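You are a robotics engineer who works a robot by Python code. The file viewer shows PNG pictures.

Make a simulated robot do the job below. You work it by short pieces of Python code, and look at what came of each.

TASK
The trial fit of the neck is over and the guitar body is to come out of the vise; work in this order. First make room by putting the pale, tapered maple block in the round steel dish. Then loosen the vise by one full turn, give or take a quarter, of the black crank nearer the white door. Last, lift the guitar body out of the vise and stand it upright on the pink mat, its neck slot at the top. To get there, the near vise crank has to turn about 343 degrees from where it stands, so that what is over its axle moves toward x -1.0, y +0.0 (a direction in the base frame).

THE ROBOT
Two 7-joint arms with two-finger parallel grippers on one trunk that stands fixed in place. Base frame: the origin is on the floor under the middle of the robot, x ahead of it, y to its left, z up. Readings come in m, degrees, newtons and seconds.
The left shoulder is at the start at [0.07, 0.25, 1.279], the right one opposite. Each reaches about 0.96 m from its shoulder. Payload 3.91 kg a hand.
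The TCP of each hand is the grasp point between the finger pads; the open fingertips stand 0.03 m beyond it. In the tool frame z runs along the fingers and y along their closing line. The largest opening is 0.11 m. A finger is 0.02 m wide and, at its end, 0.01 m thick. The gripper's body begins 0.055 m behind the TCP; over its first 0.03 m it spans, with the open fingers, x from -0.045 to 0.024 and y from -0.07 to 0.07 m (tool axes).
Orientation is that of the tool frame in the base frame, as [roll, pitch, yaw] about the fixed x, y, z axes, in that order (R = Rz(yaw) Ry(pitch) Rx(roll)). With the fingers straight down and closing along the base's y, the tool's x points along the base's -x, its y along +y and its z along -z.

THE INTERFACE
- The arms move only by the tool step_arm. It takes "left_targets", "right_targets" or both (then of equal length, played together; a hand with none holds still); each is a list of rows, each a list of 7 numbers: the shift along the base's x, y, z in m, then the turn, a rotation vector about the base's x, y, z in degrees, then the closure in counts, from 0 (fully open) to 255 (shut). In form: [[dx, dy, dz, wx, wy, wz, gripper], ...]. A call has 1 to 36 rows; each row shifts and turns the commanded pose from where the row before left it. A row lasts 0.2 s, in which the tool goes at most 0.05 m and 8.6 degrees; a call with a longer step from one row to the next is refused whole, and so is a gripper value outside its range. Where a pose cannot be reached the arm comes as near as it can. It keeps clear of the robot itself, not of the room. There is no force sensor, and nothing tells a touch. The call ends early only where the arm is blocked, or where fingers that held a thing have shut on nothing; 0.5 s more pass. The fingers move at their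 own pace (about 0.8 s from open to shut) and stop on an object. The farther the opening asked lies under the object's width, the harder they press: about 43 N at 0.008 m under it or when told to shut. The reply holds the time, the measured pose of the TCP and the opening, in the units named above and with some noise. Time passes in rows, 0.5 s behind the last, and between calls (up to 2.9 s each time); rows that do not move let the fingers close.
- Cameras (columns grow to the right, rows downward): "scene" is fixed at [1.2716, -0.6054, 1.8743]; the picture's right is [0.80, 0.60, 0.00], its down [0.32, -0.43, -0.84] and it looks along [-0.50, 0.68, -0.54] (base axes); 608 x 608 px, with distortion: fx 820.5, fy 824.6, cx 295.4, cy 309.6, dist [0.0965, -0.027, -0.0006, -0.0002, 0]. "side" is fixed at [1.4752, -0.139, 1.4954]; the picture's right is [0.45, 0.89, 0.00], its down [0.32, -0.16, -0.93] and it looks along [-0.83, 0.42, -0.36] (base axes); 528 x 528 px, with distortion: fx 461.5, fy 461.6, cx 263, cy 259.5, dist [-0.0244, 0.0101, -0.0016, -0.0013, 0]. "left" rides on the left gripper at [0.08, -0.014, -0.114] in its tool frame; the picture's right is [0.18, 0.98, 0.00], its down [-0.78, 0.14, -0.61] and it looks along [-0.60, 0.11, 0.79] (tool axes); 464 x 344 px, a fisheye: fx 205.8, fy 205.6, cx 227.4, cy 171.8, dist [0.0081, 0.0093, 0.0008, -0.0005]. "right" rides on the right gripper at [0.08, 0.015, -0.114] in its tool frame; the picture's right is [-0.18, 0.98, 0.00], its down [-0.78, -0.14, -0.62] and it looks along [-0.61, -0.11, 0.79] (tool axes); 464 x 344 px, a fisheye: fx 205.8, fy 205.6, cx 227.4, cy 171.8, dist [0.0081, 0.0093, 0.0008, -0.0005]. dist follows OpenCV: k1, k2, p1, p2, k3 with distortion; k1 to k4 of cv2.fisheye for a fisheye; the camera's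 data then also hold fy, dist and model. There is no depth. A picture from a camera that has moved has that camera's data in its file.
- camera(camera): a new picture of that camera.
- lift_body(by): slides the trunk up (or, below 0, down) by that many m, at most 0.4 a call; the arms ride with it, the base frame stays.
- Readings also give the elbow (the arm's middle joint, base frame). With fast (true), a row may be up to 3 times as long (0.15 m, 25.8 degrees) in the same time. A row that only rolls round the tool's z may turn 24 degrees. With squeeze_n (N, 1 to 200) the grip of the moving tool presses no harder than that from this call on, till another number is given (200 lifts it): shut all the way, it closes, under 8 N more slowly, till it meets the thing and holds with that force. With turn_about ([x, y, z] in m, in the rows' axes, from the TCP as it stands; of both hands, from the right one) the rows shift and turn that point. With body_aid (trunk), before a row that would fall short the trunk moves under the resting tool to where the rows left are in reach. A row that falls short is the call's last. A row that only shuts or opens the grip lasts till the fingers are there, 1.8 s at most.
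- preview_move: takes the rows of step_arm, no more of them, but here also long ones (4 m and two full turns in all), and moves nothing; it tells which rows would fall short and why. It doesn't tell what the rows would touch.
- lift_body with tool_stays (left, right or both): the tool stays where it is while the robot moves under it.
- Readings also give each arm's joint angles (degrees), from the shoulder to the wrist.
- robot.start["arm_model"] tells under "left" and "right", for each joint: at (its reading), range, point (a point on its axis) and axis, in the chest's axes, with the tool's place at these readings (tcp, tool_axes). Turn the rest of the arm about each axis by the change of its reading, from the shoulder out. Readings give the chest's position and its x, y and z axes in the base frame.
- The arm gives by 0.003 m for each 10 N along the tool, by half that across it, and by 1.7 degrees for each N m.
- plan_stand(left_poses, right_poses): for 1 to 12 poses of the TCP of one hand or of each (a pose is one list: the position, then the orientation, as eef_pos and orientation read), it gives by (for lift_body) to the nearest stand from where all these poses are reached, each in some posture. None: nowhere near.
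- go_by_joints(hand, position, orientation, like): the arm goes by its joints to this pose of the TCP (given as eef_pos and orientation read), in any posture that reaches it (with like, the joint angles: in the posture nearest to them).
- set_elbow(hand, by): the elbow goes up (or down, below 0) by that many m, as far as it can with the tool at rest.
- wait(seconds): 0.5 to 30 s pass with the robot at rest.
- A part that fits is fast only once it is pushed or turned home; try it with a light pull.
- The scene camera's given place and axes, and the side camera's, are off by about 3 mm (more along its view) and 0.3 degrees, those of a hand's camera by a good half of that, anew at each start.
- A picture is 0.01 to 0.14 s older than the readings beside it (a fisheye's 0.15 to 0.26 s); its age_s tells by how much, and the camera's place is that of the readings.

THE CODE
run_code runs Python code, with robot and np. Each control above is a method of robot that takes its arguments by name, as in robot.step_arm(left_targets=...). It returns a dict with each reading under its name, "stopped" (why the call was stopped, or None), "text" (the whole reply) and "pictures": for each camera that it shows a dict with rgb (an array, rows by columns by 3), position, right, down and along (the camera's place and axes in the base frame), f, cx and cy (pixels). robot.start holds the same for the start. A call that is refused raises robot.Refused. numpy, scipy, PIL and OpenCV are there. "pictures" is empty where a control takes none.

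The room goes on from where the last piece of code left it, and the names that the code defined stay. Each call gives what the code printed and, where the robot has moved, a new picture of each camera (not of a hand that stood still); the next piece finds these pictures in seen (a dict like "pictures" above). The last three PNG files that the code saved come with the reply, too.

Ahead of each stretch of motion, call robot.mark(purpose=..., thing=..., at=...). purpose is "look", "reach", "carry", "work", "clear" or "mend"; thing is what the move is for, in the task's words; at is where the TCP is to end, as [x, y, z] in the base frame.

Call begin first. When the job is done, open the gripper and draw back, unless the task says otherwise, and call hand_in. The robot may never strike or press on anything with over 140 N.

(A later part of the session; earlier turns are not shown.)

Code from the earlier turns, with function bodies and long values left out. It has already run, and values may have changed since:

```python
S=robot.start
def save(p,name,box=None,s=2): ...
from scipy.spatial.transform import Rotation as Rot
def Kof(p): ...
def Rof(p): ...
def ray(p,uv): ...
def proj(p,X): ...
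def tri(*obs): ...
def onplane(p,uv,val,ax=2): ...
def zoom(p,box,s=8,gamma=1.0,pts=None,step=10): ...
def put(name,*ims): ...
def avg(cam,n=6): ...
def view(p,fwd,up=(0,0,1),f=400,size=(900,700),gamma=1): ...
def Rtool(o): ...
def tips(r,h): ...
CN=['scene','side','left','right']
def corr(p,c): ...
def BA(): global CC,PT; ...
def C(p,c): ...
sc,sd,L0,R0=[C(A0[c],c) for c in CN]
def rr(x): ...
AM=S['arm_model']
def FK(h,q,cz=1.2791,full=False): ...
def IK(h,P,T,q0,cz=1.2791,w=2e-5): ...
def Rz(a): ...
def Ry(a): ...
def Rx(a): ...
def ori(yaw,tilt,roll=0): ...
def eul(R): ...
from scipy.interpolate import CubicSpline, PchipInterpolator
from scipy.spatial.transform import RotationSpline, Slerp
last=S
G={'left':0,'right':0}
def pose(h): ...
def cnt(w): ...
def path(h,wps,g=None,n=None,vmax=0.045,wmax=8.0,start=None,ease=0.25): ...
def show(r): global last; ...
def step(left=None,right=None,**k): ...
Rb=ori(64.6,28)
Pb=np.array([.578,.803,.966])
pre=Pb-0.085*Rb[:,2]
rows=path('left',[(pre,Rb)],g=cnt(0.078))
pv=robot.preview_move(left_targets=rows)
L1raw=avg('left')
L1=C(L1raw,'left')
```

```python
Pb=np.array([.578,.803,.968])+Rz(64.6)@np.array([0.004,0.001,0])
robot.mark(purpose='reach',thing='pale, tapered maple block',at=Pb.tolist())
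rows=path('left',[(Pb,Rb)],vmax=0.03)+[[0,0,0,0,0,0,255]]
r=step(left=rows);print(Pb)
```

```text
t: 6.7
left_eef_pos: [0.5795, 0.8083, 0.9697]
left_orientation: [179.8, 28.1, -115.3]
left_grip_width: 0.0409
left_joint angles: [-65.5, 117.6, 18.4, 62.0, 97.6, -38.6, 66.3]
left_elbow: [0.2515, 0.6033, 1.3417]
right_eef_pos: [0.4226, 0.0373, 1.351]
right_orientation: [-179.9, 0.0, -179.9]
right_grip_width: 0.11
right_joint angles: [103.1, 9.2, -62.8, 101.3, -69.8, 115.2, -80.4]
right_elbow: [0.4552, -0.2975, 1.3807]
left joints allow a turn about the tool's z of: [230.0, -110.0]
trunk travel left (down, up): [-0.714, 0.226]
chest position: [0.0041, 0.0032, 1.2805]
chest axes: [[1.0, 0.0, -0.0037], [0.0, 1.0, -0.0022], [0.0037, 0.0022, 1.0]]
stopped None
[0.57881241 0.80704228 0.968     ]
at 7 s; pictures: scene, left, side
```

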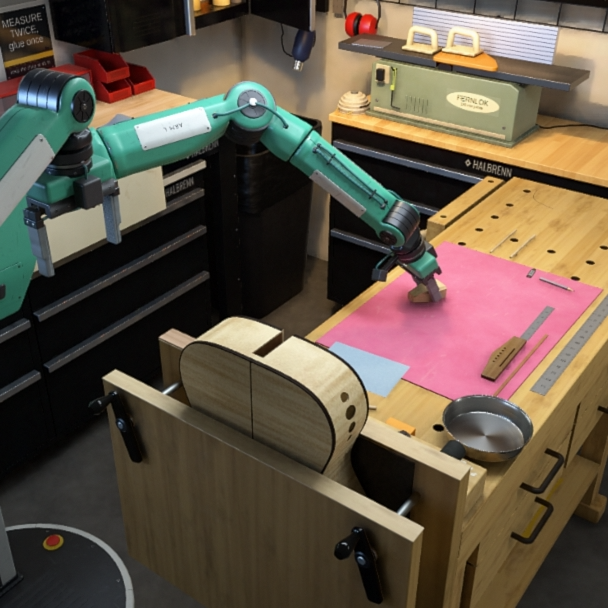

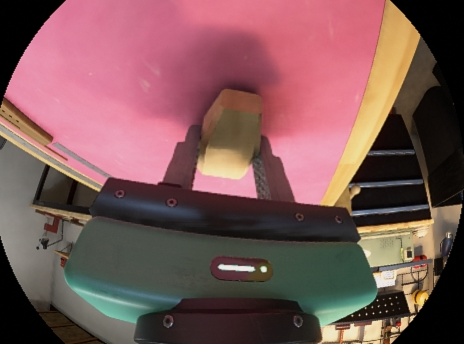

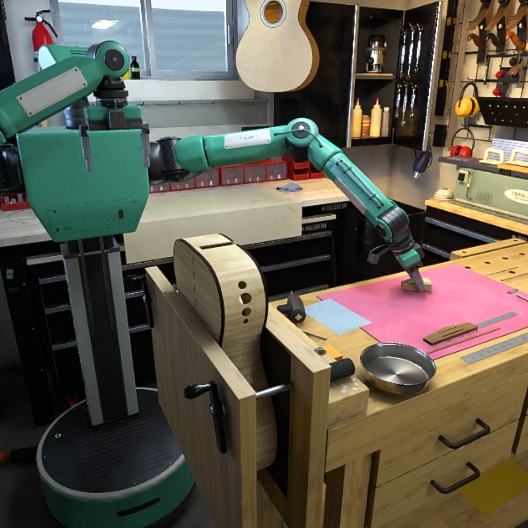

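```python
Rdish=ori(15,28);Pd=np.array([.8858,.4604,.979])-0.005*Rz(15)[:,0]
p,R=pose('left')
wp=[(p+[0.005,-0.01,0.05],ori(62,28)),([.74,.64,1.07],ori(38,28)),(Pd+[-0.003,0.003,0.06],Rdish)]
rows=path('left',wp)
pv=robot.preview_move(left_targets=rows+[[0.003,-0.003,-0.06,0,0,0,255]]);print(len(rows),pv['text'])
if pv['text'].startswith('every'):
    robot.mark(purpose='carry',thing='pale, tapered maple block',at=Pd.tolist())
    r=step(left=rows)
    L2raw=avg('left');L2=C(L2raw,'left')
    a=np.radians(np.arange(0,360,15));ring=np.c_[.8858+.0744*np.cos(a),.4604+.0744*np.sin(a),0*a+.9715]
    put('a.png',zoom(L2,(0,0,464,344),3,0.9,np.vstack([ring,PT['dish'],PT['dog5']]),step=40))
```

```text
17 left hand would fall short: row 12, 13, 14, 15, 16, 17, 18 (row 12: joint 1, 2 at its end (1 is at the shoulder); short by 0.013 m and 1.0 degrees; another posture of the arm reaches the last pose; with body_aid the robot looks for a place from which the rows are in reach)
at 7 s; pictures: scene, side
```

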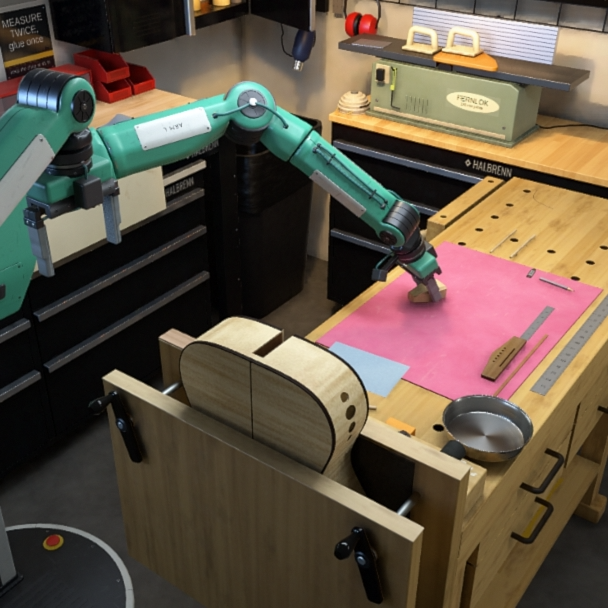

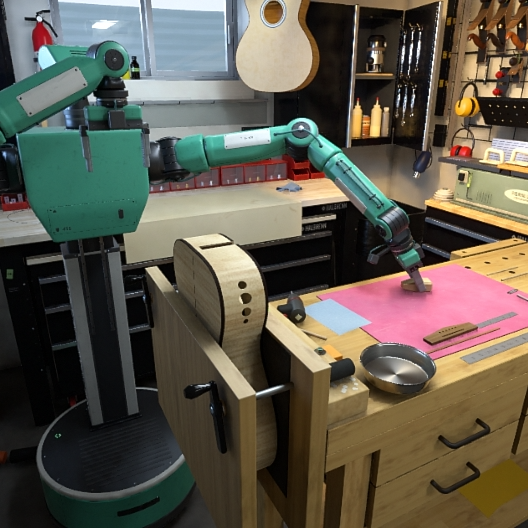

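```python
def sols(h,P,T,cz,n=40,seed=0):
    rg=np.array(AM[h]['range']);rs=np.random.RandomState(seed);out=[]
    for i in range(n):
        q,e=IK(h,P,T,rs.uniform(rg[:,0],rg[:,1]),cz,w=1e-6)
        if e<1e-3: out.append(q)
    return out
def jpath(h,qa,qb,cz):
    F=[FK(h,qa+(qb-qa)*u,cz) for u in np.linspace(0,1,15)]
    P=np.array([f[0] for f in F]);d=P[-1]-P[0];L=np.linalg.norm(d)
    t=np.clip((P-P[0])@d/L**2,0,1);dev=np.linalg.norm(P-P[0]-t[:,None]*d,axis=1).max()
    return dev,np.linalg.norm(np.diff(P,axis=0),axis=1).sum(),P,F
qn=np.array(last['left_joint angles'])
goal=Pd+[-0.003,0.003,0.085]
Gs=sols('left',goal,Rdish,1.28)
for lift in ([.575,.80,1.07],[.53,.78,1.08],[.5,.74,1.08]):
    qa,e=IK('left',np.array(lift),Rb,np.array([-45,112,10,78,85,-50,74.]),1.28)
    res=sorted([(jpath('left',qa,q,1.28)[:3]+(q,)) for q in Gs],key=lambda a:a[0])
    print(lift,qa.round())
    for a in res[:4]: print('  ',round(a[0],3),round(a[1],3),a[2][:,2].min().round(3),a[2][:,2].max().round(3),a[3].round(),FK('left',a[3],1.28,True)[2][3].round(2))
```

```text
[0.575, 0.8, 1.07] [-48. 114.  16.  68.  93. -51.  64.]
   0.215 1.001 0.932 1.139 [  75.   28.  -52.   35. -130.   70. -163.] [0.42 0.43 1.2 ]
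   0.217 1.028 0.914 1.123 [  80.   31.  -70.   35. -116.   65. -160.] [0.42 0.44 1.23]
   0.219 0.988 0.942 1.155 [  72.   25.  -34.   35. -145.   73. -167.] [0.43 0.41 1.18]
   0.225 0.99 0.949 1.169 [  70.   21.  -20.   35. -158.   75. -172.] [0.43 0.39 1.17]
[0.53, 0.78, 1.08] [-30. 108.   5.  80.  83. -55.  70.]
   0.144 0.82 0.957 1.098 [  80.   31.  -70.   35. -116.   65. -160.] [0.42 0.44 1.23]
   0.148 0.797 0.974 1.115 [  75.   28.  -52.   35. -130.   70. -163.] [0.42 0.43 1.2 ]
   0.157 0.789 0.988 1.135 [  72.   25.  -34.   35. -145.   73. -167.] [0.43 0.41 1.18]
   0.166 0.878 0.938 1.111 [ 70.   7.  26.  35. -20. -76.  -7.] [0.45 0.31 1.16]
[0.5, 0.74, 1.08] [-18. 114. -13.  92.  84. -50.  79.]
   0.142 0.725 0.976 1.098 [  80.   31.  -70.   35. -116.   65. -160.] [0.42 0.44 1.23]
   0.15 0.702 0.997 1.119 [  75.   28.  -52.   35. -130.   70. -163.] [0.42 0.43 1.2 ]
   0.16 0.714 0.977 1.094 [ 69.  16.  -1.  35.   6. -77.   3.] [0.44 0.36 1.16]
   0.161 0.713 0.961 1.086 [ 69.  20. -14.  35.  18. -76.   7.] [0.43 0.38 1.16]
at 7 s; pictures: none, as the robot has not moved
```

```python
p,R=pose('left')
def track(h,q,p0,R0_,p1,R1,cz,n=6):
    sl=Slerp([0,1],Rot.from_matrix([R0_,R1]))
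    for u in np.linspace(0,1,n+1)[1:]: q,e=IK(h,p0+(np.array(p1)-p0)*u,sl(u).as_matrix(),q,cz)
    return q,e
out=[]
for goal in (Pd+[-0.003,0.003,0.085],):
  Gs=[IK('left',goal,Rdish,np.array([70,25,a,35,-a,-65,15.]),1.28)[0] for a in (-90,-70,-50,-35,-20,0)]
  for lift,yaw in (([.55,.76,1.07],62),([.53,.72,1.09],58),([.52,.68,1.10],52),([.50,.68,1.10],52),([.53,.64,1.10],40),([.50,.72,1.10],58)):
    qa,e=track('left',qn,p,R,lift,ori(yaw,28),1.28)
    print(lift,qa.round(),FK('left',qa,1.28,True)[2][3].round(2),robot.preview_move(left_targets=path('left',[(lift,ori(yaw,28)),(goal,Rdish),(Pd,Rdish)]))['text'][:150])
    for q in Gs:
        a=jpath('left',qa,q,1.28);print('  ',round(a[0],3),round(a[1],3),a[2][:,2].min().round(3),a[2][:,2].max().round(3),q.round(),FK('left',q,1.28,True)[2][3].round(2))
```

```text
[0.55, 0.76, 1.07] [-36. 112.   7.  80.  86. -51.  71.] [0.18 0.62 1.39] left hand would fall short: row 16, 17, 18, 19, 20, 21, 22, 23, 24, 25 (row 16: joint 1, 2 at its end (1 is at the shoulder); short by 0.006 m and 0.0
   0.253 0.975 0.816 1.07 [ 86.  32. -91.  35.  81. -60.  22.] [0.42 0.44 1.26]
   0.225 0.934 0.845 1.07 [ 80.  31. -70.  35.  64. -65.  20.] [0.42 0.44 1.23]
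   0.203 0.907 0.868 1.075 [ 75.  28. -50.  35.  48. -70.  16.] [0.42 0.43 1.2 ]
   0.191 0.894 0.884 1.078 [ 72.  25. -36.  35.  36. -73.  13.] [0.43 0.41 1.18]
   0.181 0.889 0.898 1.083 [ 70.  21. -21.  35.  24. -75.   9.] [0.43 0.39 1.17]
   0.173 0.895 0.913 1.093 [ 69.  16.  -2.  35.   6. -77.   3.] [0.44 0.36 1.16]
[0.53, 0.72, 1.09] [-22. 111.  -2.  91.  81. -54.  73.] [0.14 0.63 1.4 ] left hand would fall short: row 18, 19, 20, 21, 22, 23, 24, 25, 26 (row 18: joint 1, 2 at its end (1 is at the shoulder); short by 0.025 m and 2.0 deg
   0.238 0.845 0.848 1.09 [ 86.  32. -91.  35.  81. -60.  22.] [0.42 0.44 1.26]
   0.209 0.801 0.88 1.09 [ 80.  31. -70.  35.  64. -65.  20.] [0.42 0.44 1.23]
   0.189 0.77 0.908 1.09 [ 75.  28. -50.  35.  48. -70.  16.] [0.42 0.43 1.2 ]
   0.179 0.756 0.927 1.091 [ 72.  25. -36.  35.  36. -73.  13.] [0.43 0.41 1.18]
   0.172 0.749 0.945 1.096 [ 70.  21. -21.  35.  24. -75.   9.] [0.43 0.39 1.17]
   0.169 0.756 0.965 1.107 [ 69.  16.  -2.  35.   6. -77.   3.] [0.44 0.36 1.16]
[0.52, 0.68, 1.1] [-14. 112.  -8.  99.  80. -53.  73.] [0.13 0.62 1.42] left hand would fall short: row 19, 20, 21, 22, 23, 24, 25, 26, 27 (row 19: joint 1, 2 at its end (1 is at the shoulder); short by 0.021 m and 2.0 deg
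   0.226 0.781 0.869 1.1 [ 86.  32. -91.  35.  81. -60.  22.] [0.42 0.44 1.26]
   0.2 0.736 0.904 1.1 [ 80.  31. -70.  35.  64. -65.  20.] [0.42 0.44 1.23]
   0.183 0.705 0.936 1.1 [ 75.  28. -50.  35.  48. -70.  16.] [0.42 0.43 1.2 ]
   0.176 0.692 0.959 1.102 [ 72.  25. -36.  35.  36. -73.  13.] [0.43 0.41 1.18]
   0.173 0.689 0.978 1.107 [ 70.  21. -21.  35.  24. -75.   9.] [0.43 0.39 1.17]
   0.179 0.705 1.001 1.122 [ 69.  16.  -2.  35.   6. -77.   3.] [0.44 0.36 1.16]
[0.5, 0.68, 1.1] [ -8. 114. -16. 102.  81. -50.  74.] [0.11 0.62 1.43] left hand would fall short: row 20, 21, 22, 23, 24, 25, 26, 27, 28 (row 20: joint 1, 2 at its end (1 is at the shoulder); short by 0.026 m and 2.0 deg
   0.219 0.757 0.877 1.1 [ 86.  32. -91.  35.  81. -60.  22.] [0.42 0.44 1.26]
   0.193 0.71 0.914 1.1 [ 80.  31. -70.  35.  64. -65.  20.] [0.42 0.44 1.23]
   0.176 0.677 0.949 1.1 [ 75.  28. -50.  35.  48. -70.  16.] [0.42 0.43 1.2 ]
   0.17 0.662 0.974 1.101 [ 72.  25. -36.  35.  36. -73.  13.] [0.43 0.41 1.18]
   0.17 0.658 0.995 1.106 [ 70.  21. -21.  35.  24. -75.   9.] [0.43 0.39 1.17]
   0.18 0.675 1.019 1.123 [ 69.  16.  -2.  35.   6. -77.   3.] [0.44 0.36 1.16]
[0.53, 0.64, 1.1] [-13. 111.  -7. 103.  79. -51.  65.] [0.12 0.62 1.41] left hand would fall short: row 19, 20, 21, 22, 23, 24, 25, 26, 27 (row 19: joint 1, 2 at its end (1 is at the shoulder); short by 0.014 m and 1.0 deg
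   0.222 0.749 0.876 1.1 [ 86.  32. -91.  35.  81. -60.  22.] [0.42 0.44 1.26]
   0.199 0.707 0.913 1.1 [ 80.  31. -70.  35.  64. -65.  20.] [0.42 0.44 1.23]
   0.186 0.682 0.946 1.1 [ 75.  28. -50.  35.  48. -70.  16.] [0.42 0.43 1.2 ]
   0.183 0.674 0.969 1.105 [ 72.  25. -36.  35.  36. -73.  13.] [0.43 0.41 1.18]
   0.185 0.678 0.989 1.112 [ 70.  21. -21.  35.  24. -75.   9.] [0.43 0.39 1.17]
   0.198 0.705 1.01 1.131 [ 69.  16.  -2.  35.   6. -77.   3.] [0.44 0.36 1.16]
[0.5, 0.72, 1.1] [-10. 113. -15.  95.  82. -52.  73.] [0.12 0.62 1.42] left hand would fall short: row 20, 21, 22, 23, 24, 25, 26, 27, 28 (row 20: joint 1, 2 at its end (1 is at the shoulder); short by 0.031 m and 3.0 deg
   0.225 0.785 0.868 1.1 [ 86.  32. -91.  35.  81. -60.  22.] [0.42 0.44 1.26]
   0.196 0.737 0.903 1.1 [ 80.  31. -70.  35.  64. -65.  20.] [0.42 0.44 1.23]
   0.176 0.701 0.934 1.1 [ 75.  28. -50.  35.  48. -70.  16.] [0.42 0.43 1.2 ]
   0.166 0.682 0.957 1.1 [ 72.  25. -36.  35.  36. -73.  13.] [0.43 0.41 1.18]
   0.161 0.672 0.978 1.102 [ 70.  21. -21.  35.  24. -75.   9.] [0.43 0.39 1.17]
   0.163 0.677 1.003 1.112 [ 69.  16.  -2.  35.   6. -77.   3.] [0.44 0.36 1.16]
at 7 s; pictures: scene, side
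```

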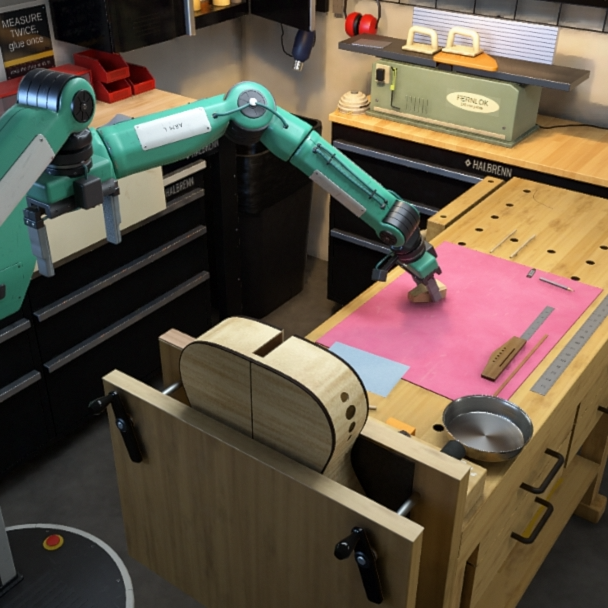

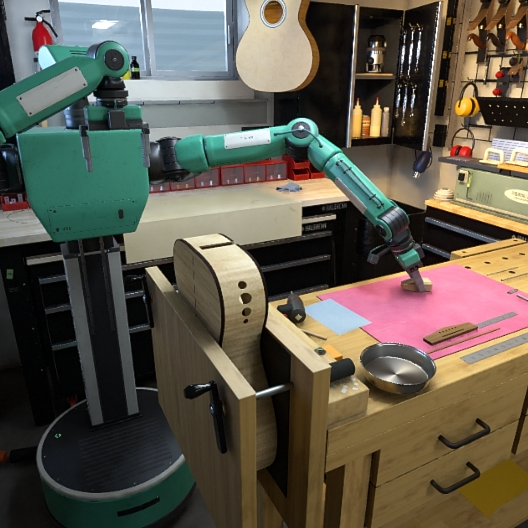

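```python
robot.mark(purpose='carry',thing='pale, tapered maple block',at=Pd.tolist())
p,R=pose('left')
rows=path('left',[(p+[-0.008,-0.015,0.04],ori(63,28)),([.50,.68,1.10],ori(52,28))])
r=step(left=rows)
if not r['stopped'] and r['left_grip_width']>0.03:
    show(robot.set_elbow(hand='left',by=float(1.235-r['left_elbow'][2])))
    rows=path('left',[(Pd+[-0.003,0.003,0.06],Rdish)])
    print(robot.preview_move(left_targets=rows+[[0.003,-0.003,-0.06,0,0,0,255]])['text'])
```

```text
t: 9.1
left_eef_pos: [0.5003, 0.6802, 1.0995]
left_orientation: [-179.5, 27.9, -127.9]
left_grip_width: 0.0409
left_joint angles: [-4.1, 110.6, -16.5, 102.3, 77.9, -54.2, 73.3]
left_elbow: [0.1, 0.627, 1.4132]
right_eef_pos: [0.4227, 0.0373, 1.351]
right_orientation: [-179.9, 0.0, -180.0]
right_grip_width: 0.11
right_joint angles: [103.2, 9.2, -62.8, 101.1, -69.9, 115.2, -80.5]
right_elbow: [0.4552, -0.2975, 1.3807]
left joints allow a turn about the tool's z of: [240.0, -100.0]
trunk travel left (down, up): [-0.714, 0.226]
chest position: [0.0044, 0.0036, 1.2786]
chest axes: [[1.0, 0.0, -0.0033], [0.0, 1.0, -0.0022], [0.0033, 0.0022, 1.0]]
stopped None
t: 12.4
left_eef_pos: [0.5, 0.6807, 1.0995]
left_orientation: [-179.7, 27.9, -127.8]
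left_grip_width: 0.0409
left_joint angles: [72.2, 92.7, -73.8, 102.2, 65.3, -75.2, 65.5]
left_elbow: [0.0716, 0.6521, 1.285]
left hand out of reach, approached as far as the arm can: row 1
right_eef_pos: [0.4225, 0.0373, 1.3511]
right_orientation: [-179.9, 0.0, -179.9]
right_grip_width: 0.11
right_joint angles: [103.2, 9.0, -62.3, 100.7, -69.8, 115.7, -80.4]
right_elbow: [0.4545, -0.2968, 1.3735]
trunk travel left (down, up): [-0.714, 0.226]
chest position: [0.0046, 0.0035, 1.2747]
chest axes: [[1.0, 0.0, -0.0032], [0.0, 1.0, -0.0022], [0.0032, 0.0022, 1.0]]
stopped None
every row is in reach
at 12 s; pictures: scene, left, side
```

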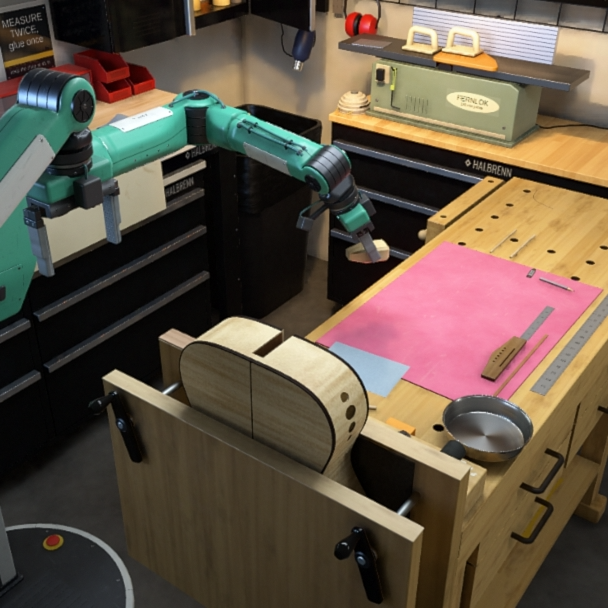

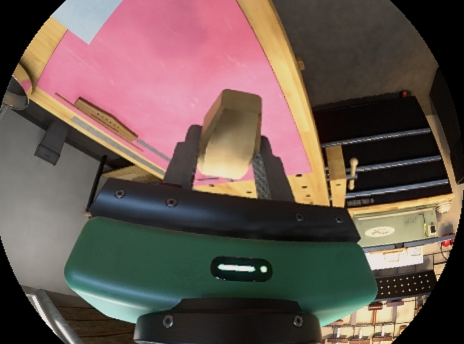

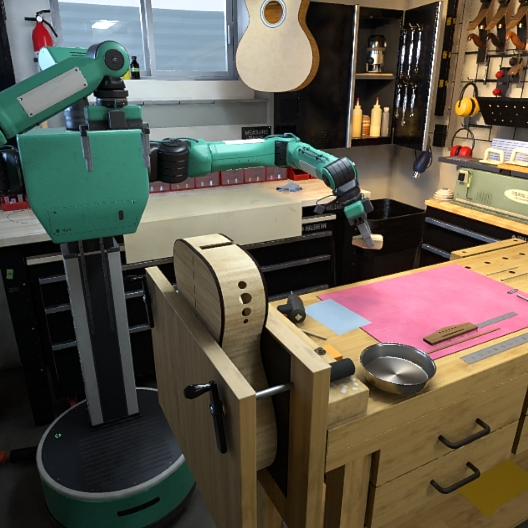

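```python
r=step(left=rows)
L2raw=avg('left');L2=C(L2raw,'left')
a=np.radians(np.arange(0,360,15));ring=np.c_[.8858+.0744*np.cos(a),.4604+.0744*np.sin(a),0*a+.9715]
put('a.png',zoom(L2,(0,0,464,344),3,0.9,np.vstack([ring,PT['dish'],PT['dog5']]),step=40))
```

```text
t: 16.0
left_eef_pos: [0.8788, 0.459, 1.036]
left_orientation: [180.0, 28.1, -165.3]
left_grip_width: 0.0409
left_joint angles: [79.3, 31.2, -72.3, 36.5, 64.9, -63.1, 21.1]
left_elbow: [0.417, 0.4395, 1.2157]
right_eef_pos: [0.4226, 0.0373, 1.351]
right_orientation: [-179.9, 0.0, -179.9]
right_grip_width: 0.11
right_joint angles: [103.4, 8.8, -62.3, 100.8, -69.7, 115.7, -80.1]
right_elbow: [0.4531, -0.2898, 1.3752]
left joints allow a turn about the tool's z of: [190.0, -150.0]
trunk travel left (down, up): [-0.711, 0.229]
chest position: [0.0053, 0.0025, 1.2752]
chest axes: [[1.0, -0.0001, -0.0047], [0.0001, 1.0, -0.0014], [0.0047, 0.0014, 1.0]]
stopped None
at 16 s; pictures: scene, left, side, a.png
```

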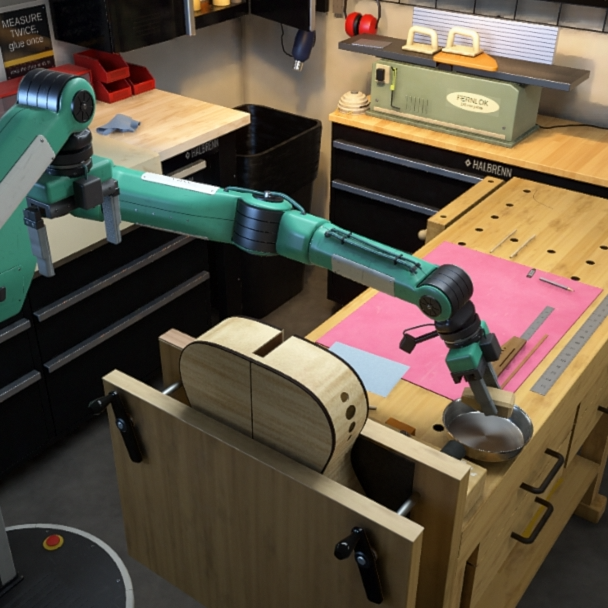

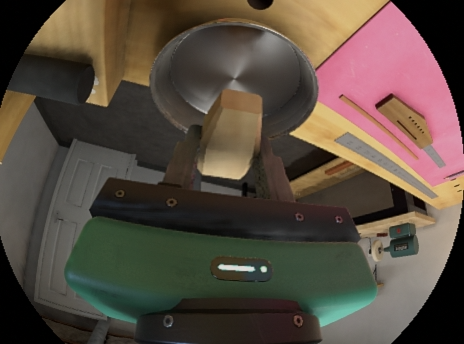

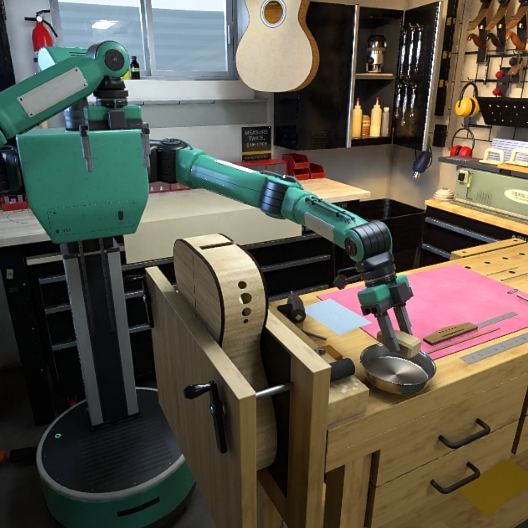

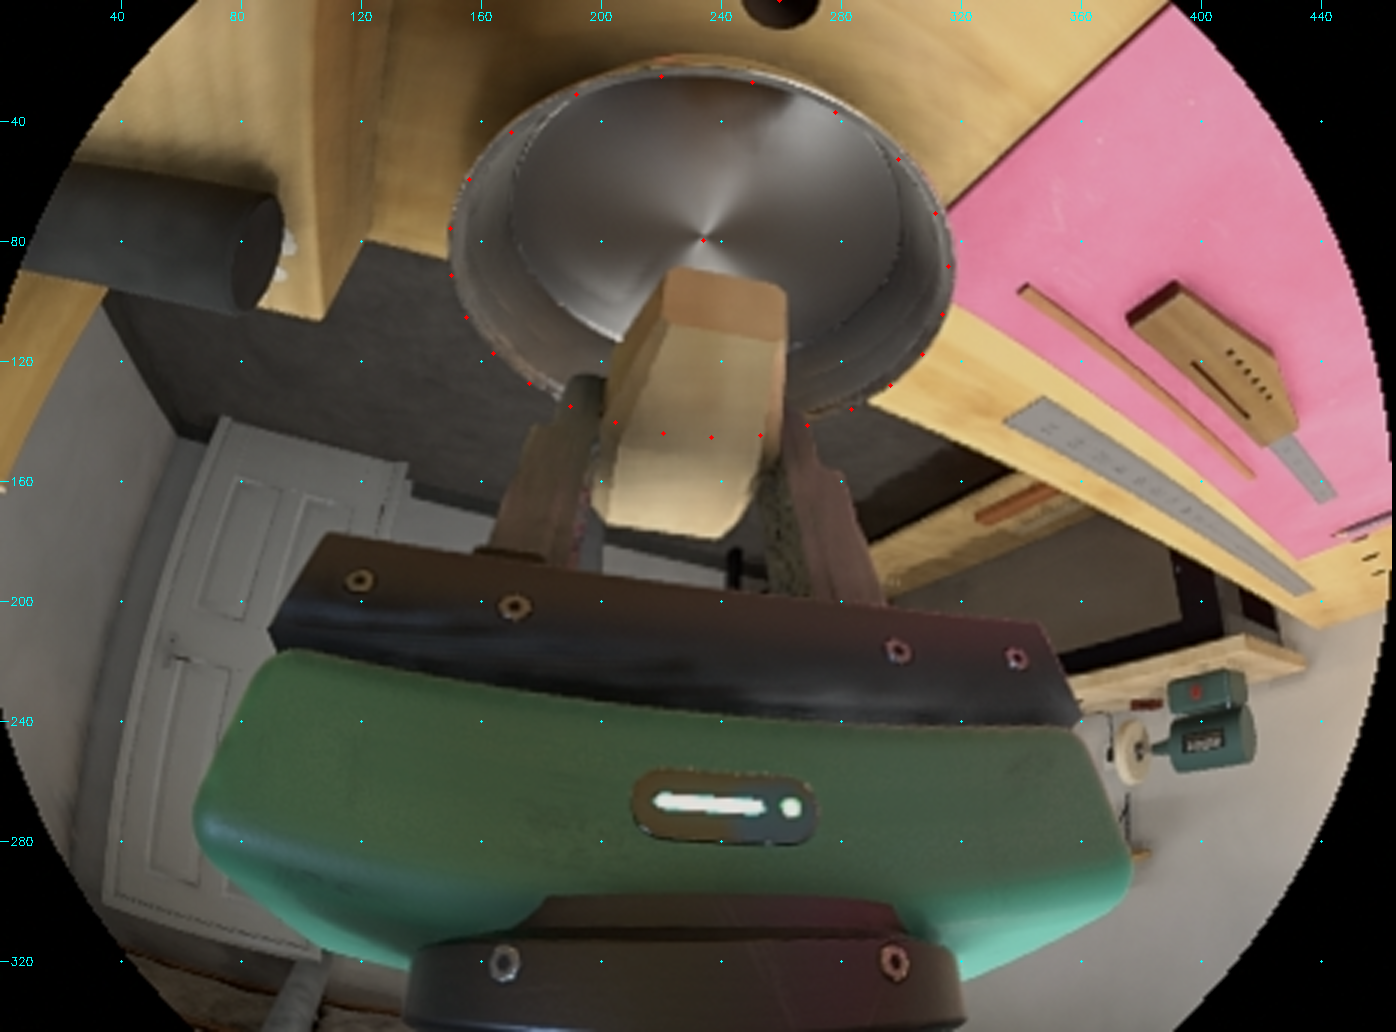

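```python
Xd,e=tri((sc,(485.3,435.3)),(sd,(395.7,374.3)),(L2,(233.7,78.5)));print(Xd,e)
print('door foot',onplane(L2,(73,138),0),onplane(L2,(135,154),0))
Pd[2]=0.9697+(Xd[2]-0.9315)+0.0005
robot.mark(purpose='carry',thing='pale, tapered maple block',at=Pd.tolist())
r=step(left=path('left',[(Pd,Rdish)],vmax=0.02));print(Pd)
put('a.png',zoom(C(avg('side',3),'side'),(340,290,450,410),7,0.8),zoom(C(avg('scene',3),'scene'),(430,350,545,470),7,0.8))
```

```text
[0.8853 0.4609 0.9402] [[-0.2, 0.3], [-0.1, -0.0], [0.3, 0.6]]
door foot [ 3.2132 -0.7816  0.    ] [3.2102 0.1108 0.    ]
t: 17.2
left_eef_pos: [0.8834, 0.4591, 0.9806]
left_orientation: [179.9, 27.9, -164.9]
left_grip_width: 0.0409
left_joint angles: [75.6, 27.7, -71.0, 29.7, 64.5, -57.9, 18.7]
left_elbow: [0.4252, 0.4192, 1.1944]
right_eef_pos: [0.4227, 0.0368, 1.351]
right_orientation: [-179.9, 0.0, -179.9]
right_grip_width: 0.11
right_joint angles: [103.4, 8.8, -62.3, 100.9, -69.7, 115.7, -80.1]
right_elbow: [0.4531, -0.2898, 1.3752]
left joints allow a turn about the tool's z of: [190.0, -160.0]
trunk travel left (down, up): [-0.711, 0.229]
chest position: [0.0054, 0.0021, 1.2752]
chest axes: [[1.0, 0.0001, -0.0048], [-0.0001, 1.0, -0.001], [0.0048, 0.001, 1.0]]
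stopped None
[0.88097037 0.4591059  0.9789    ]
at 17 s; pictures: scene, left, side, a.png
```

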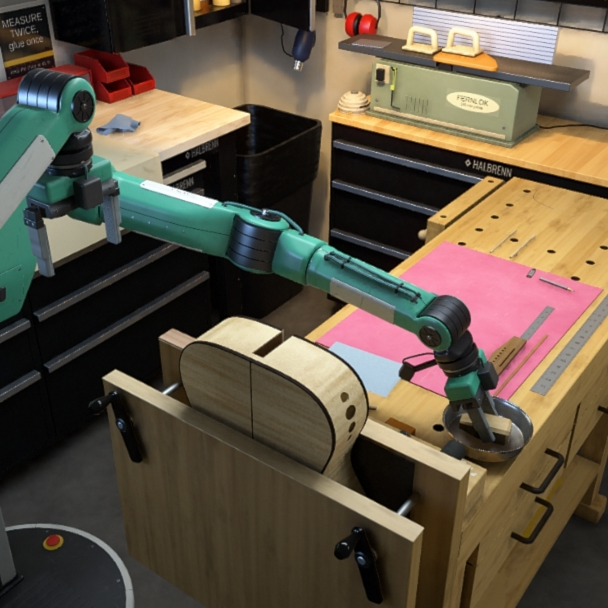

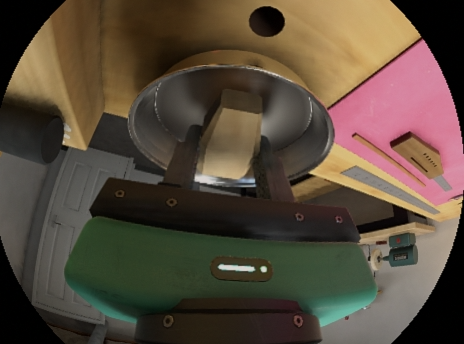

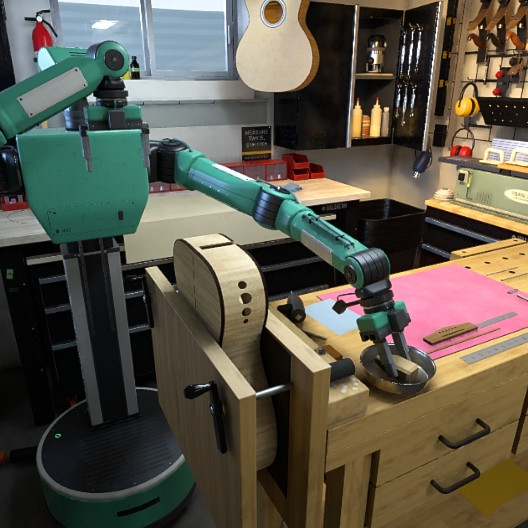

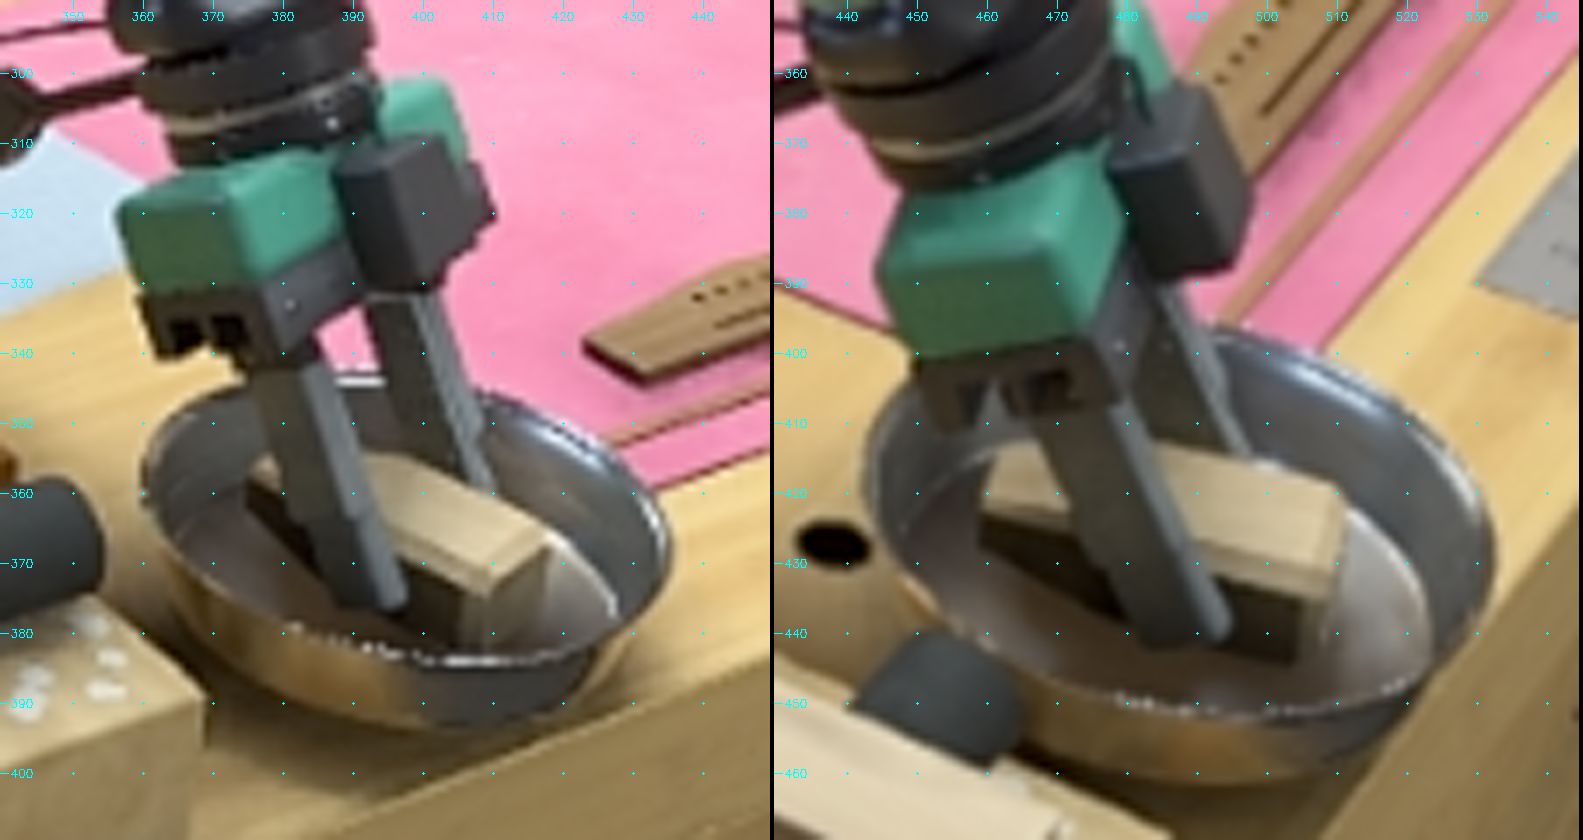

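```python
def crank_ori(psi,t):
    z=Rz(psi)@np.array([np.cos(np.radians(t)),0,-np.sin(np.radians(t))])
    y=-np.cross(z,[0,1,0]);y/=np.linalg.norm(y);x=np.cross(y,z);return np.c_[x,y,z]
hub=np.array([0.886,0.033,1.0006]);rad=0.0385
def knob(th): return hub+rad*np.array([-np.sin(np.radians(th)),0,np.cos(np.radians(th))])
pr,Rr=pose('right');qr=np.array(last['right_joint angles'])
for psi,t in((28,22),(30,15),(25,20),(35,15)):
    Rc=crank_ori(psi,t);q,e=track('right',qr,pr,Rr,knob(17)-0.01*Rc[:,2],Rc,1.275,10)
    print(psi,t,Rc[:,0].round(2),q.round(),round(e,4))
    for th in(90,180,225,250,270,360):
        q,e=IK('right',knob(th)-0.01*Rc[:,2],Rc,q,1.275);print('   ',th,q.round(),round(e,4))
Rg=ori(0,20);Pg=np.array([.6536,.166,1.162])
q=np.array(last['left_joint angles']);p,R=pose('left')
q,e=track('left',q,p,R,Pg,Rg,1.275);print(q.round(),e)
q,e=IK('left',Pg+[0,0,.42],Rg,q,1.49);print(q.round(),e)
q,e=track('left',q,Pg+[0,0,.42],Rg,[.65,.8,1.39],ori(20,20),1.49);print(q.round(),e)
```

```text
28 22 [ 0.4  -0.9  -0.18] [  85.   11. -109.   60. -163.   20. -172.] 0.0
    90 [  83.   12. -109.   64. -164.   23. -172.] 0.0136
    180 [  79.    5. -110.   47. -164.   13. -172.] 0.0138
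    225 [  78.    2. -111.   38. -164.    8. -172.] 0.0031
    250 [  80.    1. -113.   36. -162.    7. -172.] 0.0
    270 [  82.    1. -115.   37. -159.    7. -171.] 0.0
    360 [  87.    9. -112.   57. -162.   17. -170.] 0.0
30 15 [ 0.46 -0.88 -0.14] [  86.   10. -111.   58. -164.   16. -172.] 0.0342
    90 [  85.   11. -111.   62. -164.   19. -172.] 0.05
    180 [  80.    3. -113.   42. -164.    8. -172.] 0.0497
    225 [  78.   -2. -113.   28. -164.   -0. -172.] 0.0381
    250 [  78.   -3. -113.   26. -164.   -1. -172.] 0.0321
    270 [  80.   -1. -112.   30. -164.    0. -172.] 0.029
    360 [  86.    9. -111.   54. -164.   14. -172.] 0.0313
25 20 [ 0.37 -0.92 -0.15] [  85.   10. -109.   60. -164.   23. -172.] 0.009
    90 [  84.   11. -109.   64. -164.   26. -172.] 0.0247
    180 [  79.    4. -111.   47. -164.   16. -172.] 0.025
    225 [  79.    1. -111.   37. -164.   11. -172.] 0.0143
    250 [  79.    0. -111.   36. -164.   10. -172.] 0.0086
    270 [  80.    1. -111.   38. -164.   11. -172.] 0.0052
    360 [  85.    9. -109.   57. -164.   21. -172.] 0.0061
35 15 [ 0.53 -0.83 -0.17] [  86.   11. -111.   56. -164.    9. -172.] 0.0326
    90 [  84.   12. -111.   60. -164.   12. -172.] 0.0484
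    180 [  79.    4. -113.   40. -164.   -0. -172.] 0.0476
    225 [  72.  -12. -114.    2. -164.  -20. -172.] 0.0307
    250 [  73.  -12. -114.    2. -164.  -20. -172.] 0.0246
    270 [  73.  -12. -113.    2. -164.  -20. -172.] 0.024
    360 [  75.  -12. -113.    2. -164.  -23. -172.] 0.067
[ 83.  36. -71. 100.  70. -96.  59.] 9.70664925453069e-07
[ 101.   30.  -64.   86.   80. -110.   53.] 3.2671621584829993e-06
[ 88.  62. -66.  37.  73. -83.  -7.] 9.814900894872318e-06
at 17 s; pictures: none, as the robot has not moved
```

```python
Rc=crank_ori(30,22);Pc=knob(17.5)-0.01*Rc[:,2];preC=Pc-0.075*Rc[:,2]
rollc=np.degrees(Rot.from_matrix(ori(30,68).T@Rc).as_rotvec()[2])%360;print(rollc,Pc,preC)
pr,Rr=pose('right')
fpos=PchipInterpolator([0,.5,.85,1],[pr,[.56,-.075,1.28],[.735,-.045,1.125],preC])
def rw(u): return (fpos(u),ori(30*u**2,68*u**1.7,rollc*u))
rowsR=path('right',[rw(u) for u in np.linspace(0,1,13)[1:]],g=cnt(0.06),wmax=8.5,ease=0.08);print(len(rowsR))
q=np.array(last['right_joint angles'])
for u in np.linspace(0,1,13)[1:]:
    q,e=IK('right',*rw(u),q,1.275);print(round(u,2),q.round(),round(e,4))
print(robot.preview_move(right_targets=rowsR)['text'])
preG=Pg-0.105*Rg[:,2]
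rowsL=path('left',[(Pd+[-0.012,-0.003,0.06],Rdish),([.76,.36,1.21],ori(8,24)),([.66,.24,1.262],ori(3,21)),(preG,Rg)],g=0);print(len(rowsL),preG)
print(robot.preview_move(left_targets=rowsL)['text'])
```

```text
282.20391717770417 [0.86639318 0.02836408 1.04106417] [ 0.80617082 -0.00640531  1.06915966]
34
0.08 [105.  14. -65. 102. -69. 114. -61.] 0.0
0.17 [106.  19. -68. 104. -71. 112. -43.] 0.0
0.25 [106.  23. -70. 105. -74. 110. -25.] 0.0
0.33 [106.  26. -73. 106. -79. 107.  -7.] 0.0
0.42 [105.  29. -75. 107. -86. 103.  11.] 0.0
0.5 [102.  30. -76. 107. -93.  99.  30.] 0.0
0.58 [  98.   31.  -77.  107. -103.   93.   49.] 0.0
0.67 [  92.   31.  -77.  105. -115.   86.   68.] 0.0
0.75 [  84.   30.  -76.  102. -127.   77.   86.] 0.0
0.83 [  74.   28.  -72.   97. -138.   67.  103.] 0.0
0.92 [  65.   24.  -65.   90. -148.   54.  119.] 0.0
1.0 [  56.   18.  -56.   80. -153.   39.  131.] 0.0
every row is in reach
16 [0.61768788 0.166      1.26066773]
every row is in reach
at 17 s; pictures: scene, side
```

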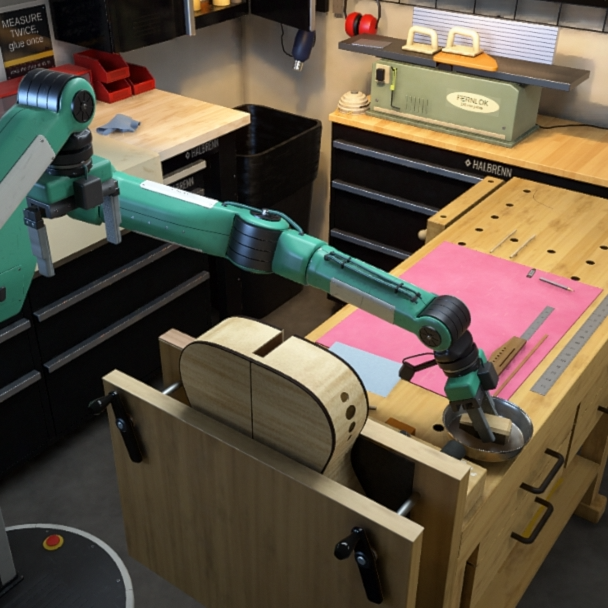

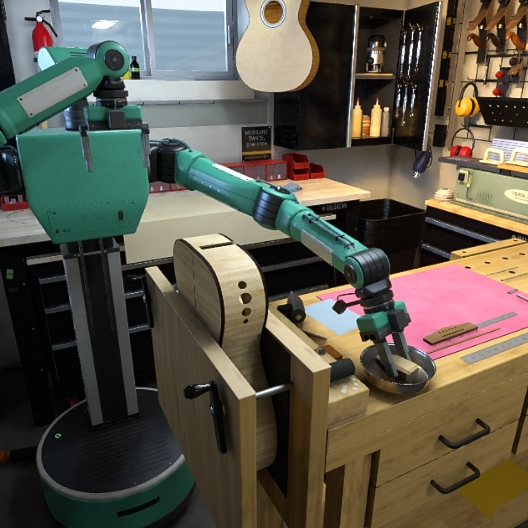

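```python
def rows_of(poses,g):
    out=[]
    for (p0,r0),(p1,r1) in zip(poses[:-1],poses[1:]):
        out.append(np.r_[np.array(p1)-p0,np.degrees(Rot.from_matrix(r1@r0.T).as_rotvec()),g].tolist())
    return out
ps=[(pr,Rr)]+[rw(u) for u in np.linspace(0,1,13)[1:]]+[(knob(th)-0.01*Rc[:,2],Rc) for th in np.linspace(17.5,375,20)]
print(robot.preview_move(right_targets=rows_of(ps,100))['text'])
q=np.array(last['right_joint angles'])
for P,T in ps[1:]:
    q,e=IK('right',P,T,q,1.275);print(q.round(),round(e,4),FK('right',q,1.275,True)[2][3].round(2))
```

```text
every row is in reach
[105.  14. -65. 102. -69. 114. -61.] 0.0 [ 0.45 -0.33  1.38]
[106.  19. -68. 104. -71. 112. -43.] 0.0 [ 0.44 -0.36  1.38]
[106.  23. -70. 105. -74. 110. -25.] 0.0 [ 0.43 -0.39  1.38]
[106.  26. -73. 106. -79. 107.  -7.] 0.0 [ 0.42 -0.41  1.38]
[105.  29. -75. 107. -86. 103.  11.] 0.0 [ 0.42 -0.42  1.37]
[102.  30. -76. 107. -93.  99.  30.] 0.0 [ 0.42 -0.43  1.35]
[  98.   31.  -77.  107. -103.   93.   49.] 0.0 [ 0.42 -0.44  1.33]
[  92.   31.  -77.  105. -115.   86.   68.] 0.0 [ 0.43 -0.44  1.29]
[  84.   30.  -76.  102. -127.   77.   86.] 0.0 [ 0.43 -0.43  1.24]
[  74.   28.  -72.   97. -138.   67.  103.] 0.0 [ 0.42 -0.42  1.18]
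[  65.   24.  -65.   90. -148.   54.  119.] 0.0 [ 0.41 -0.4   1.12]
[  56.   18.  -56.   80. -153.   39.  131.] 0.0 [ 0.4  -0.35  1.07]
[  61.    8.  -59.   60. -149.   30.  125.] 0.0 [ 0.43 -0.29  1.09]
[  59.    9.  -58.   62. -152.   31.  127.] 0.0 [ 0.42 -0.3   1.08]
[  58.   10.  -58.   64. -154.   31.  128.] 0.0 [ 0.41 -0.3   1.07]
[  56.   10.  -57.   65. -155.   31.  128.] 0.0 [ 0.41 -0.3   1.06]
[  55.   10.  -58.   64. -156.   30.  129.] 0.0 [ 0.4  -0.3   1.06]
[  55.    9.  -58.   62. -156.   28.  128.] 0.0 [ 0.4  -0.3   1.05]
[  55.    8.  -58.   59. -155.   26.  127.] 0.0 [ 0.41 -0.29  1.05]
[  56.    7.  -59.   55. -153.   23.  126.] 0.0 [ 0.41 -0.28  1.06]
[  58.    6.  -61.   51. -150.   21.  124.] 0.0 [ 0.42 -0.27  1.07]
[  60.    5.  -63.   46. -146.   18.  122.] 0.0 [ 0.42 -0.26  1.08]
[  62.    3.  -66.   42. -140.   16.  119.] 0.0 [ 0.43 -0.25  1.1 ]
[  65.    2.  -68.   38. -133.   14.  115.] 0.0 [ 0.44 -0.25  1.11]
[  66.    1.  -70.   36. -128.   14.  111.] 0.0 [ 0.44 -0.24  1.12]
[  68.    1.  -70.   36. -127.   15.  111.] 0.0 [ 0.44 -0.24  1.13]
[  68.    2.  -69.   38. -129.   17.  113.] 0.0 [ 0.45 -0.25  1.13]
[  68.    3.  -68.   41. -133.   19.  116.] 0.0 [ 0.45 -0.25  1.13]
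[  67.    5.  -66.   46. -138.   22.  120.] 0.0 [ 0.44 -0.27  1.12]
[  66.    7.  -65.   51. -142.   24.  123.] 0.0 [ 0.44 -0.28  1.12]
[  64.    8.  -63.   55. -145.   27.  126.] 0.0 [ 0.44 -0.29  1.11]
[  63.    9.  -62.   59. -149.   28.  128.] 0.0 [ 0.43 -0.3   1.1 ]
at 17 s; pictures: scene, side
```

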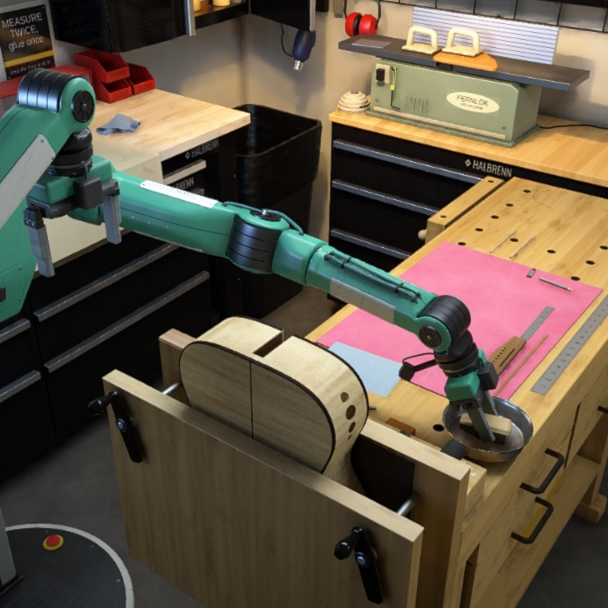

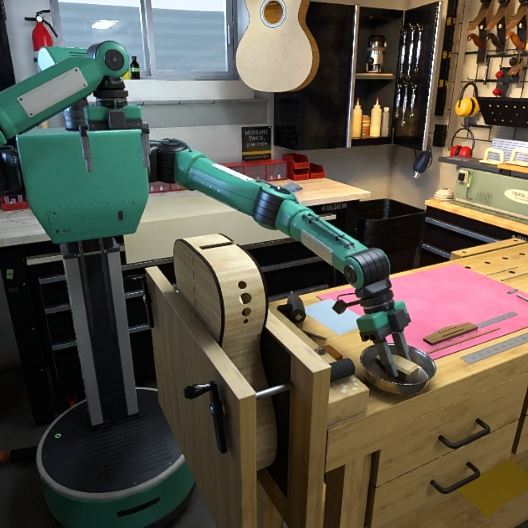

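```python
up=Pd+[-0.012,-0.003,0.06]
robot.mark(purpose='clear',thing='pale, tapered maple block',at=up.tolist())
g=cnt(0.062)
r=step(left=[[0,0,0,0,0,0,g]]+path('left',[(up,Rdish)],g=g,vmax=0.035))
rowsL=path('left',[([.77,.37,1.21],ori(8,24)),([.665,.245,1.262],ori(3,21)),(preG,Rg)],g=0,n=16)
robot.mark(purpose='reach',thing='guitar body (left hand, to steady it) and black crank nearer the white door (right hand)',at=Pg.tolist())
r=step(left=rowsL,right=rowsR[:16])
A1={c:avg(c,4) for c in CN}
put('a.png',zoom(C(A1['left'],'left'),(0,0,464,344),3,0.9,[PT['slot_a'],PT['slot_b']],step=20))
put('b.png',zoom(A1['right'],(0,0,464,344),2,0.7,step=40))
```

```text
t: 18.5
left_eef_pos: [0.8665, 0.4573, 1.0391]
left_orientation: [179.9, 27.9, -164.9]
left_grip_width: 0.0619
left_joint angles: [78.9, 34.3, -73.6, 42.8, 65.0, -64.2, 25.0]
left_elbow: [0.4074, 0.4583, 1.218]
right_eef_pos: [0.4224, 0.0371, 1.3511]
right_orientation: [-179.9, 0.0, -179.9]
right_grip_width: 0.11
right_joint angles: [103.3, 8.9, -62.3, 100.8, -69.7, 115.7, -80.2]
right_elbow: [0.4531, -0.2898, 1.3752]
left joints allow a turn about the tool's z of: [190.0, -150.0]
trunk travel left (down, up): [-0.711, 0.229]
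chest position: [0.0048, 0.0026, 1.2752]
chest axes: [[1.0, -0.0001, -0.0043], [0.0001, 1.0, -0.0014], [0.0043, 0.0014, 1.0]]
stopped None
t: 22.7
left_eef_pos: [0.618, 0.1652, 1.2618]
left_orientation: [-179.8, 20.1, -179.9]
left_grip_width: 0.1102
left_joint angles: [93.7, 37.0, -69.4, 102.9, 79.3, -102.8, 62.3]
left_elbow: [0.3976, 0.4771, 1.3038]
right_eef_pos: [0.5466, -0.0772, 1.287]
right_orientation: [166.0, -12.4, 56.4]
right_grip_width: 0.0596
right_joint angles: [119.5, 31.2, -94.9, 108.5, -80.6, 85.5, 22.1]
right_elbow: [0.3792, -0.4399, 1.4469]
left joints allow a turn about the tool's z of: [230.0, -110.0]
right joints allow a turn about the tool's z of: [150.0, -190.0]
trunk travel left (down, up): [-0.711, 0.229]
chest position: [0.0049, 0.0, 1.2752]
chest axes: [[1.0, 0.0, -0.0041], [0.0, 1.0, -0.0003], [0.0041, 0.0003, 1.0]]
stopped None
at 23 s; pictures: scene, right, left, side, a.png, b.png
```

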